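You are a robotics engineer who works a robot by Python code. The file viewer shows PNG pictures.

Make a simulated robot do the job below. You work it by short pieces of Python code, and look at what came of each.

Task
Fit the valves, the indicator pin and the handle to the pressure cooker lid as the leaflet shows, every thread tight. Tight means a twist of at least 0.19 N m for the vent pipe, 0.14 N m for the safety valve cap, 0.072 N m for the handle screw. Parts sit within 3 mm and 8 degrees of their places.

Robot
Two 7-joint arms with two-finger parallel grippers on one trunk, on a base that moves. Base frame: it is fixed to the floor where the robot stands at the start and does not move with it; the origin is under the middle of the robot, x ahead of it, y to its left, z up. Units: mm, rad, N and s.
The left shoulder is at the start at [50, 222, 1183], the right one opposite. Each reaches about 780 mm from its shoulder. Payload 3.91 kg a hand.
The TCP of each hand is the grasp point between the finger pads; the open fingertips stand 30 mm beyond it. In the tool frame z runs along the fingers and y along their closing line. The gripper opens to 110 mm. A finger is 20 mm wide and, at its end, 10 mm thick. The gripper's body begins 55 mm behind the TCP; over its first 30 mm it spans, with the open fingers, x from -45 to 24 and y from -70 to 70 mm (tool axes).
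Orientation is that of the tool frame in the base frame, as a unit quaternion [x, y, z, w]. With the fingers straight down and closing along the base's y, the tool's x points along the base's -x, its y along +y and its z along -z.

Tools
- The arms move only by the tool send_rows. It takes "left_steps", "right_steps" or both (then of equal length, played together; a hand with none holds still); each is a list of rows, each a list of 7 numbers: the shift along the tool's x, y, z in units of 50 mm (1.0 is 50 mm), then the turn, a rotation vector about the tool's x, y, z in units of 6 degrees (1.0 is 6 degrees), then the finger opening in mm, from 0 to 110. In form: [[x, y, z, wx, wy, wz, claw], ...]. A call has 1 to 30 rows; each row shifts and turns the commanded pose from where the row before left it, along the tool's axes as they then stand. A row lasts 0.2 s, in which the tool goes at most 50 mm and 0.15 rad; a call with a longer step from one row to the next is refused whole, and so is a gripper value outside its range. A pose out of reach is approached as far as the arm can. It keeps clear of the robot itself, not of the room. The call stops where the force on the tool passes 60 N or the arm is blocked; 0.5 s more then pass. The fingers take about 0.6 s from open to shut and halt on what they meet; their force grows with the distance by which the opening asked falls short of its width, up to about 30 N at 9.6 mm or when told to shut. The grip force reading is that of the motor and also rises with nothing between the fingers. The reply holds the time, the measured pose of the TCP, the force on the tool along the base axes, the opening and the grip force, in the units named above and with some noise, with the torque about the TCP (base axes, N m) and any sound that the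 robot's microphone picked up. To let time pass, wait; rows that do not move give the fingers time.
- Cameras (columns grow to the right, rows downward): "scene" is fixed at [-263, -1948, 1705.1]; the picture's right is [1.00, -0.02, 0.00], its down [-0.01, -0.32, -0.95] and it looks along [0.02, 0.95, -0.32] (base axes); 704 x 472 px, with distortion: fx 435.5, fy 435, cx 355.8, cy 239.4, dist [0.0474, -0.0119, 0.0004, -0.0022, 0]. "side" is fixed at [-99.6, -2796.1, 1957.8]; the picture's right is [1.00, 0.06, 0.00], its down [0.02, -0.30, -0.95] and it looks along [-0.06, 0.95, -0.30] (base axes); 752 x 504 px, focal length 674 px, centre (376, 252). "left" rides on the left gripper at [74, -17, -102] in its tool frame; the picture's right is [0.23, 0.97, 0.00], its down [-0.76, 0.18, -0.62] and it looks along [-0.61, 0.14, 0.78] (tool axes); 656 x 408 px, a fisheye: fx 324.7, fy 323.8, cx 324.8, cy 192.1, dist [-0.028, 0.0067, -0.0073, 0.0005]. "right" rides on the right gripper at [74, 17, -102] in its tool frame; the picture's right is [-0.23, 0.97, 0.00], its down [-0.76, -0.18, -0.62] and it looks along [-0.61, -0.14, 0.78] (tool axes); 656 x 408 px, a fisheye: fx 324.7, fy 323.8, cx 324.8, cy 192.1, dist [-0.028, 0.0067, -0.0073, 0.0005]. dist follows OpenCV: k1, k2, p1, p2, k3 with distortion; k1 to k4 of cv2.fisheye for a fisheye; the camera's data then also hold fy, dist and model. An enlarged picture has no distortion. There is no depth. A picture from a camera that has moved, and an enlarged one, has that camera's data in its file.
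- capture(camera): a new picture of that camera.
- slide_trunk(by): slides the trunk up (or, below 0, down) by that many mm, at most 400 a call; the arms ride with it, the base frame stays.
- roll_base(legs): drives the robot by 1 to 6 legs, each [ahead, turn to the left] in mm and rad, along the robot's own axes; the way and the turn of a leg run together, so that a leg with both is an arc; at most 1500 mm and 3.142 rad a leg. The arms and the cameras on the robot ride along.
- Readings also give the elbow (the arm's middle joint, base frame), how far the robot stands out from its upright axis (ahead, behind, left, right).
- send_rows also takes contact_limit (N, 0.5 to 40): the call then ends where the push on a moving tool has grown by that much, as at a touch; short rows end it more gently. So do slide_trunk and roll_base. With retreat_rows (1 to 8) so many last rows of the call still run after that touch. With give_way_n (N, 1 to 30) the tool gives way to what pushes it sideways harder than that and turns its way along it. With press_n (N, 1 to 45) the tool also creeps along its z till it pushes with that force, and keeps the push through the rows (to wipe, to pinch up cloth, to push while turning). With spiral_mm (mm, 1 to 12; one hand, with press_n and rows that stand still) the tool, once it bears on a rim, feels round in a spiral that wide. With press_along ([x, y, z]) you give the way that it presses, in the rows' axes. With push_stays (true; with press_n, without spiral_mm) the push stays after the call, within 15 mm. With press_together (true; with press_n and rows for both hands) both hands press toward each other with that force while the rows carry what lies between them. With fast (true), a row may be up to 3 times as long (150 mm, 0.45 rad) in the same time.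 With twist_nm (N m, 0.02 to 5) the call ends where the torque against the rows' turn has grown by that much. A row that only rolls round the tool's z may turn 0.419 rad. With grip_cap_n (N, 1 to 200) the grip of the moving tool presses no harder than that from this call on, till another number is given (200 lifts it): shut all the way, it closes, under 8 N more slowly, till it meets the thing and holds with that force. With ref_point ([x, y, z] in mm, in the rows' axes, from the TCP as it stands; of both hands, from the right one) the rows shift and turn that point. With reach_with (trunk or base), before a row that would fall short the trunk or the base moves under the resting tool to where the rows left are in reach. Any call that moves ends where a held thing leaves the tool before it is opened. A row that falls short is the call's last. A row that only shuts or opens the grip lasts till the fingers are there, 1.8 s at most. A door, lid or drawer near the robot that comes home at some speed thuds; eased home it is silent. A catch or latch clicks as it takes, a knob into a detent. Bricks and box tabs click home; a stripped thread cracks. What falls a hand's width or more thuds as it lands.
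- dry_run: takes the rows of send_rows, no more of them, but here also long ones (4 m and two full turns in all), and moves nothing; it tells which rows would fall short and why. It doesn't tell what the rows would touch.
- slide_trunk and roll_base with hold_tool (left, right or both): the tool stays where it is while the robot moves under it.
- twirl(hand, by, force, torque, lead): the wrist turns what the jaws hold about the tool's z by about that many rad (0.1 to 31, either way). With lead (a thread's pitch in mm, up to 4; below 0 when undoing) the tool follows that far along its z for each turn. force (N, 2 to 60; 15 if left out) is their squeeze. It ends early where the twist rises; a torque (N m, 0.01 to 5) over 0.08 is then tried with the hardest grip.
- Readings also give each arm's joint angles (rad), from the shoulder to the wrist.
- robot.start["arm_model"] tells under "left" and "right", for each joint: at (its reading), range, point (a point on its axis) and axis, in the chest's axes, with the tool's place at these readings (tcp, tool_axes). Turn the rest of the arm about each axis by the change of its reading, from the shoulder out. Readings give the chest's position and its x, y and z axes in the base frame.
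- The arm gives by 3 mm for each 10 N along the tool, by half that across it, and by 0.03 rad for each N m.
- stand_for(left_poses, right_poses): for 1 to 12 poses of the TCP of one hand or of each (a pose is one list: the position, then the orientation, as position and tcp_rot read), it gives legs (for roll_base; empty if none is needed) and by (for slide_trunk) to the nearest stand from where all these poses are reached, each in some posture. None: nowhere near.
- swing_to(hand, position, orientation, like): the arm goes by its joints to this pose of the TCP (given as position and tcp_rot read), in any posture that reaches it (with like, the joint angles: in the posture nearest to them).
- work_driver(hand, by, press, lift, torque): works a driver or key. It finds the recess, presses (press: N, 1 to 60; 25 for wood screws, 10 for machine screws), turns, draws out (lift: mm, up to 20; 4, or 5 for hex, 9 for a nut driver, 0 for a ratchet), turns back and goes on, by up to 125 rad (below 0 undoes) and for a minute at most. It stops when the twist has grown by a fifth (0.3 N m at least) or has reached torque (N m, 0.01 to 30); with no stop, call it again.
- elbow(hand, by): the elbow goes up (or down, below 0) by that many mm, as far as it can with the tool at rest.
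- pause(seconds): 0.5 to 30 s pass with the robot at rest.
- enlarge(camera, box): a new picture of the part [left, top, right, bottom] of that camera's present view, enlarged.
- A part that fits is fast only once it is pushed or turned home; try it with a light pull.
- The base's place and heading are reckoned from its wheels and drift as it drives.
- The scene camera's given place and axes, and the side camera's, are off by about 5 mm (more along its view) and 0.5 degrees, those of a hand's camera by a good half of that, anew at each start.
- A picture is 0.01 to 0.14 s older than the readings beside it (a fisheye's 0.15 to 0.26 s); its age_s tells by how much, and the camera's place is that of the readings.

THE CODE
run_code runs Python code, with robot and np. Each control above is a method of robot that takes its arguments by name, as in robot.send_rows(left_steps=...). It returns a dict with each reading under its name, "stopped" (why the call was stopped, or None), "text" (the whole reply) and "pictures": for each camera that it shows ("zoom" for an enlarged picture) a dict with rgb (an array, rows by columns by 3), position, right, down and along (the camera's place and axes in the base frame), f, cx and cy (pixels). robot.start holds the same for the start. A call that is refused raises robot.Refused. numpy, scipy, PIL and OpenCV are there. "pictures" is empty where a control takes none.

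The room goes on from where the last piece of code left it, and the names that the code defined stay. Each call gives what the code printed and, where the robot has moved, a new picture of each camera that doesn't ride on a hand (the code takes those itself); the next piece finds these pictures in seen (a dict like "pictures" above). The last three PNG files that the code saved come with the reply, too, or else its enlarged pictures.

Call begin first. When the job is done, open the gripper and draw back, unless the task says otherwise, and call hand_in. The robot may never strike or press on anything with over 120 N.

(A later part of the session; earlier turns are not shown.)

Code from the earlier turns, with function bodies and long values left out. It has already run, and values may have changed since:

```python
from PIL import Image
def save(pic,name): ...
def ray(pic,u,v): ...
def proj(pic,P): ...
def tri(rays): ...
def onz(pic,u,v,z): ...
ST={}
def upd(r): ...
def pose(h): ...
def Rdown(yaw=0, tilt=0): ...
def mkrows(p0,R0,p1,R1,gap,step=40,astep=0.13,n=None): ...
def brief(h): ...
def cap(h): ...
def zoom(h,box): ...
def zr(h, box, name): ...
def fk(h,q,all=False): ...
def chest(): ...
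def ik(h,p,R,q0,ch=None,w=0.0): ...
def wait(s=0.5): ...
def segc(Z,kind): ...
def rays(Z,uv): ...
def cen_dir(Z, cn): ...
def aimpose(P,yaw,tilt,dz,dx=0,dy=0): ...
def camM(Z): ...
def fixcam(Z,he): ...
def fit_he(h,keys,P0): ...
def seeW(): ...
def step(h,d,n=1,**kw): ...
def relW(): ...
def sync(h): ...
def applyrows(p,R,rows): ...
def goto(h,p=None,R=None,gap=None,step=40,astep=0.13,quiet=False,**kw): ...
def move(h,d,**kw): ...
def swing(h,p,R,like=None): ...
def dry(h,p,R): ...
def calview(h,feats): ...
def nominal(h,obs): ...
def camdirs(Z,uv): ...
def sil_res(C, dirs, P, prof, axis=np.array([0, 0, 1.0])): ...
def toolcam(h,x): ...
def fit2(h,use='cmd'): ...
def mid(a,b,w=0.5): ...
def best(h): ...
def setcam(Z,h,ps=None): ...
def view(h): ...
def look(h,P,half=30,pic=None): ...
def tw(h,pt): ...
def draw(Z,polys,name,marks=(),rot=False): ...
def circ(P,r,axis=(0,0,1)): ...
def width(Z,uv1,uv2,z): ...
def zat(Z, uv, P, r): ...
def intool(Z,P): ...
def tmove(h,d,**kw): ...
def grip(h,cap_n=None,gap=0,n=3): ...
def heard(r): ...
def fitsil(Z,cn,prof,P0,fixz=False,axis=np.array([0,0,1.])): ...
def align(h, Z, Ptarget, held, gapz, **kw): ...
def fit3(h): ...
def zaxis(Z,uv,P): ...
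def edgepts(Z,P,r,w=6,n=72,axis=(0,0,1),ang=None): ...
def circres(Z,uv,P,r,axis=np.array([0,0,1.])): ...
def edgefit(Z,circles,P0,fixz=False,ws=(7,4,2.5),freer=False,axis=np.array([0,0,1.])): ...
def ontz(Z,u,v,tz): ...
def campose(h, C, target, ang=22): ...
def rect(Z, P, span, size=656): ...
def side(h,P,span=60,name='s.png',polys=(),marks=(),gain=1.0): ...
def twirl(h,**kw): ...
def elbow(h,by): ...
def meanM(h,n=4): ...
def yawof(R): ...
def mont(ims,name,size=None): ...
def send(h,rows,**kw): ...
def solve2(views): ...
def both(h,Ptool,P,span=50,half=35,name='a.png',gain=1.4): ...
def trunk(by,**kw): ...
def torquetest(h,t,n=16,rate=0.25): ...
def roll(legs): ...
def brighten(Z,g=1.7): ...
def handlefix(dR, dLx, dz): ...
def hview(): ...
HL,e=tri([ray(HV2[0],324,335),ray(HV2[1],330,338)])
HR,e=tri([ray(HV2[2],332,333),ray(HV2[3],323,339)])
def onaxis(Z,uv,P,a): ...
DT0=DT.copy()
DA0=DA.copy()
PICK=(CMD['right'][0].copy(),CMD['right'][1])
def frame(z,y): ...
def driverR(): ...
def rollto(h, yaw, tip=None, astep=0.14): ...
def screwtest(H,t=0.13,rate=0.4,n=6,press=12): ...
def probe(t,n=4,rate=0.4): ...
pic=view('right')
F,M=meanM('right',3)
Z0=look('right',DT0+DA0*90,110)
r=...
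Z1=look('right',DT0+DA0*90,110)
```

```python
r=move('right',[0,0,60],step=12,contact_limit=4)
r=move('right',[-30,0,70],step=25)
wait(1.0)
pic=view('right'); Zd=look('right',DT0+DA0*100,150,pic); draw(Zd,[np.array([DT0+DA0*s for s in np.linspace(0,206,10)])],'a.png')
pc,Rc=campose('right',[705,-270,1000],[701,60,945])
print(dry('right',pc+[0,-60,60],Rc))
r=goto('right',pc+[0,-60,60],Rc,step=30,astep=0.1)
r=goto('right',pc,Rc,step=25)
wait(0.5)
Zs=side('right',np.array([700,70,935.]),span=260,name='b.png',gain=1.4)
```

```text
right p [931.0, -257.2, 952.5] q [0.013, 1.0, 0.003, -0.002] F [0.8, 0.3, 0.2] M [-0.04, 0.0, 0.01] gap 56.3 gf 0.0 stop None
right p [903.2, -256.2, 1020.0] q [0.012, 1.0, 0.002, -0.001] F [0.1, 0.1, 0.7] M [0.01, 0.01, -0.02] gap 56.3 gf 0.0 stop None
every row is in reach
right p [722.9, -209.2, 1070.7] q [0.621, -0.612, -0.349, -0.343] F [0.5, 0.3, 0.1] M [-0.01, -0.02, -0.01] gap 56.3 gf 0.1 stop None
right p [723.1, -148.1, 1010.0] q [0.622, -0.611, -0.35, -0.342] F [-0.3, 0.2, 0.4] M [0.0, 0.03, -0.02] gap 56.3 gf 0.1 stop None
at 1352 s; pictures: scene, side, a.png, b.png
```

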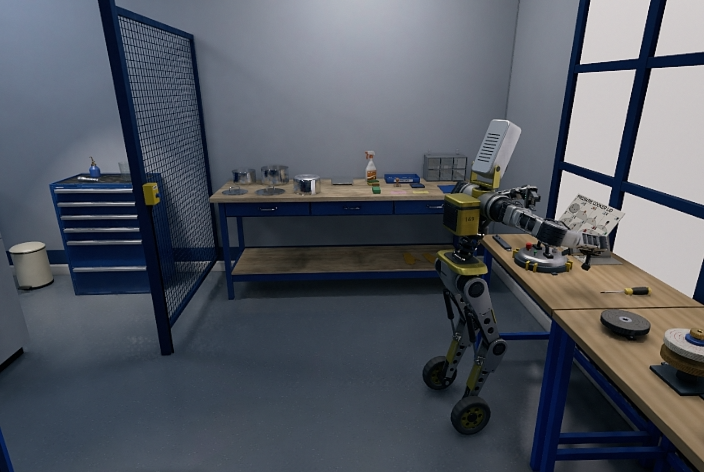

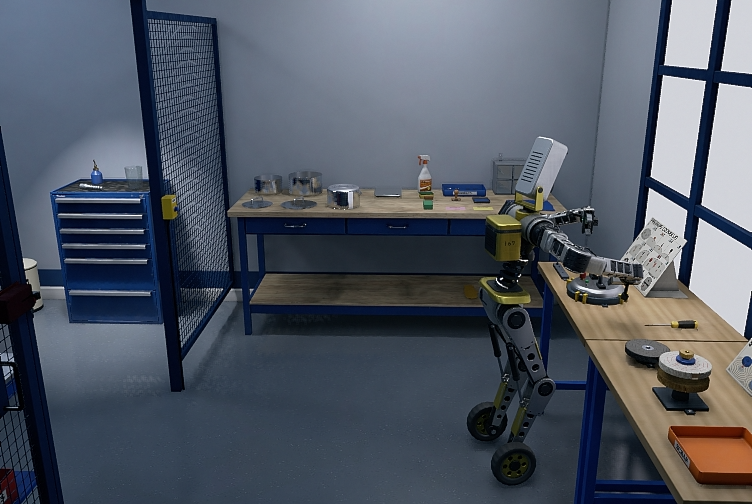

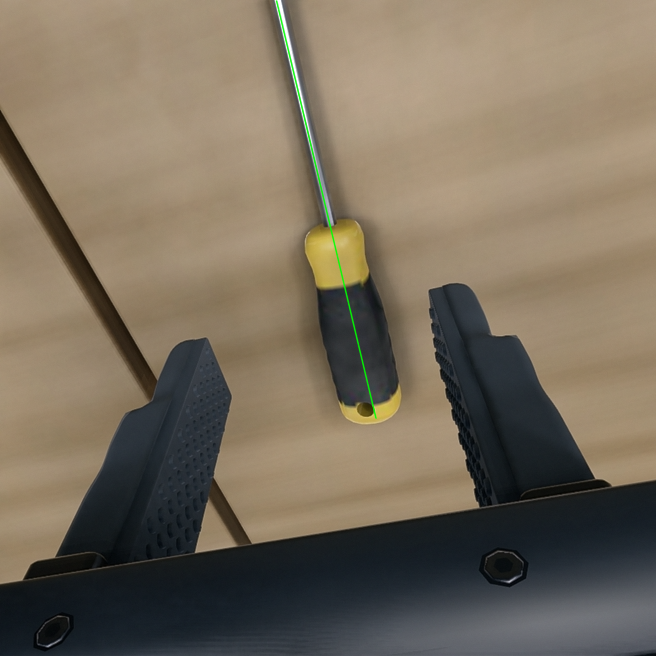

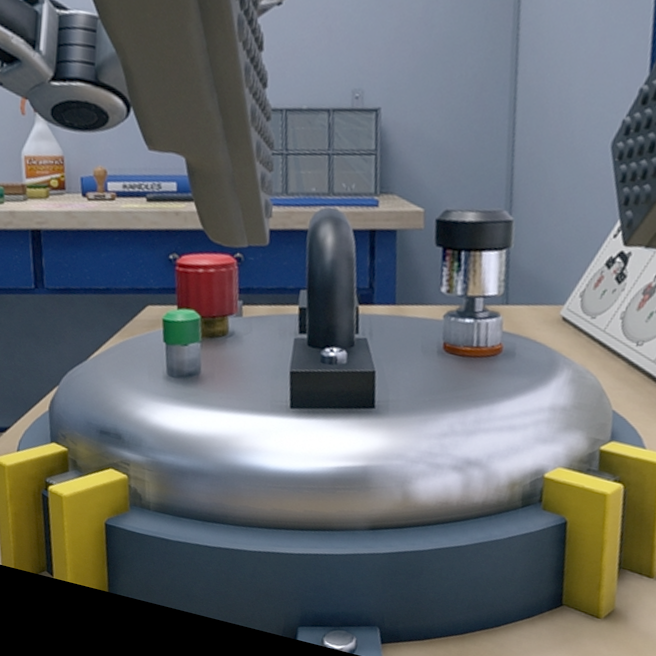

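```python
r=goto('right',pc+[0,-40,80],Rc,step=25)
p1=np.array([730,-10,1120.]); R1=Rdown(30,10)
print(dry('right',p1,R1))
r=goto('right',p1,R1,step=25,astep=0.1)
wait(0.5)
pic=view('right'); save(pic,'c.png')
Z=look('right',np.array([700,92,930.]),150,pic); draw(Z,[circ(HL+[0,0,4.7],4.5),circ(HR+[0,0,4.7],4.5)] if True else [],'a.png')
```

```text
right p [721.9, -187.3, 1090.3] q [0.621, -0.613, -0.349, -0.343] F [0.4, -0.6, -0.2] M [0.0, -0.02, -0.01] gap 56.3 gf 0.1 stop None
every row is in reach
right p [728.4, -9.5, 1120.9] q [-0.257, 0.963, 0.019, 0.082] F [0.1, -0.6, 0.2] M [0.04, 0.0, -0.01] gap 56.3 gf 0.1 stop None
at 1357 s; pictures: scene, side, c.png, a.png
```

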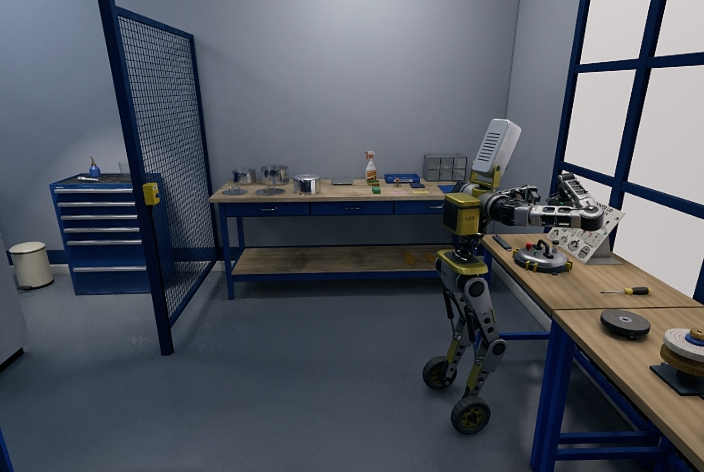

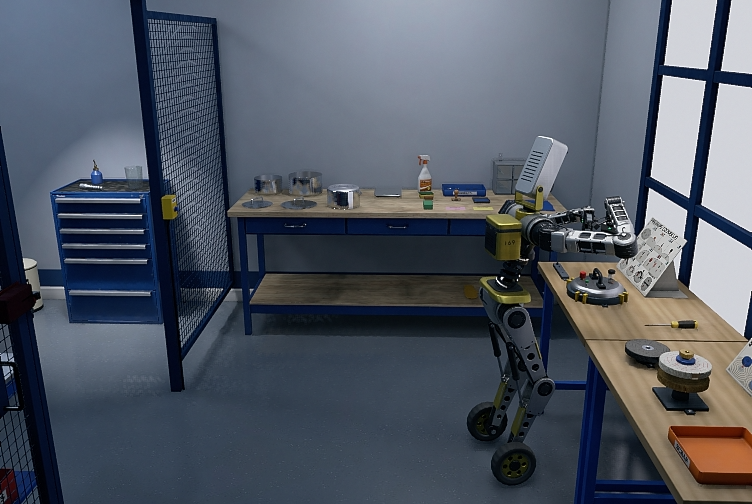

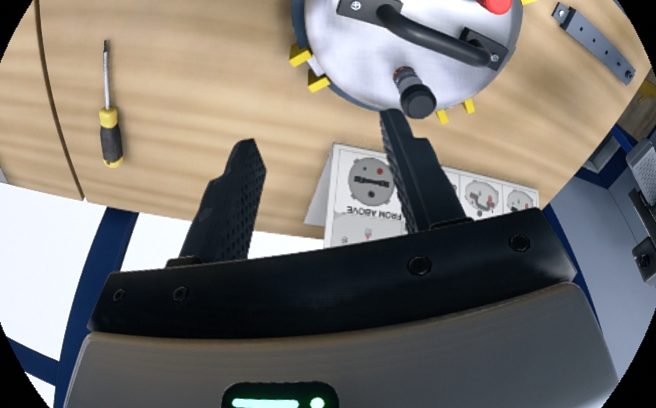

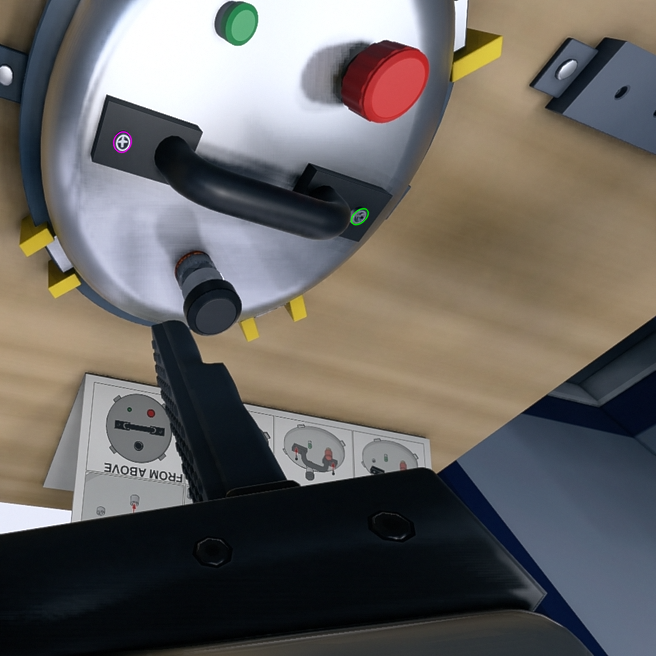

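```python
print(dry('right',np.array([690,-170,1130.]),Rdown(30,10)))
r=goto('right',np.array([690,-170,1130.]),Rdown(30,10),gap=90,step=25)
r=goto('left',np.array([630,230,1170.]),gap=90,step=25)
r=upd(robot.roll_base(legs=[[-220,0]])); sync('left'); sync('right')
print(r['stopped'],ST['robot x, y, heading']); brief('left'); brief('right')
wait(2.0)
z=robot.enlarge(camera='side',box=[540,210,720,340]); Image.fromarray(np.asarray(z['pictures']['zoom']['rgb']).astype(np.uint8)).save('a.png')
```

```text
every row is in reach
right p [690.9, -171.3, 1128.7] q [-0.259, 0.962, 0.023, 0.085] F [-0.1, -0.3, -0.4] M [-0.02, -0.02, -0.04] gap 90.3 gf 0.1 stop None
left p [628.5, 230.7, 1169.3] q [0.063, 0.724, -0.684, -0.058] F [0.5, 0.0, -0.1] M [-0.01, 0.0, 0.02] gap 89.8 gf 0.0 stop None
None [126.2, 17.0, 0.246]
left p [423.4, 178.3, 1169.1] q [0.064, 0.724, -0.684, -0.06] F [-0.6, -0.3, 0.2] M [0.01, 0.0, 0.0] gap 89.8 gf 0.0 stop None
right p [483.2, -224.0, 1129.1] q [-0.257, 0.962, 0.022, 0.085] F [0.6, -0.9, 1.0] M [0.05, -0.02, 0.04] gap 90.3 gf 0.1 stop None
at 1364 s; pictures: scene, side, a.png
```

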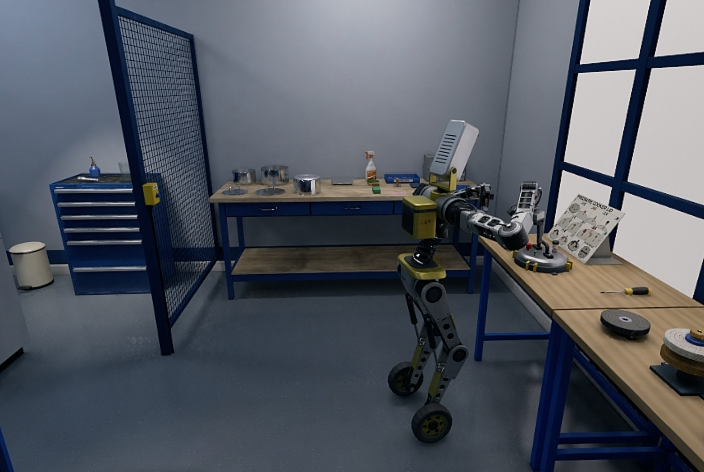

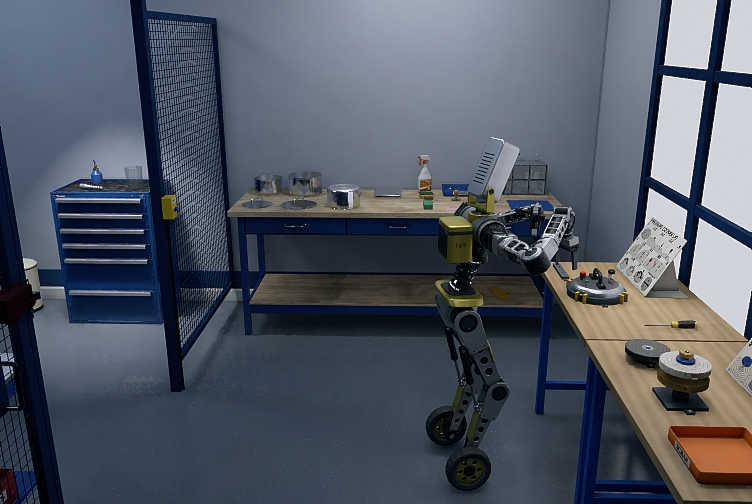

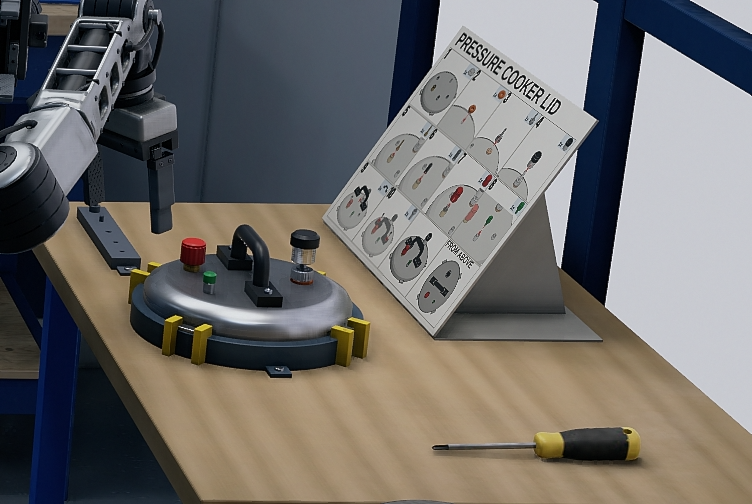

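Request:
hand_in()

```text
Handed in.
```

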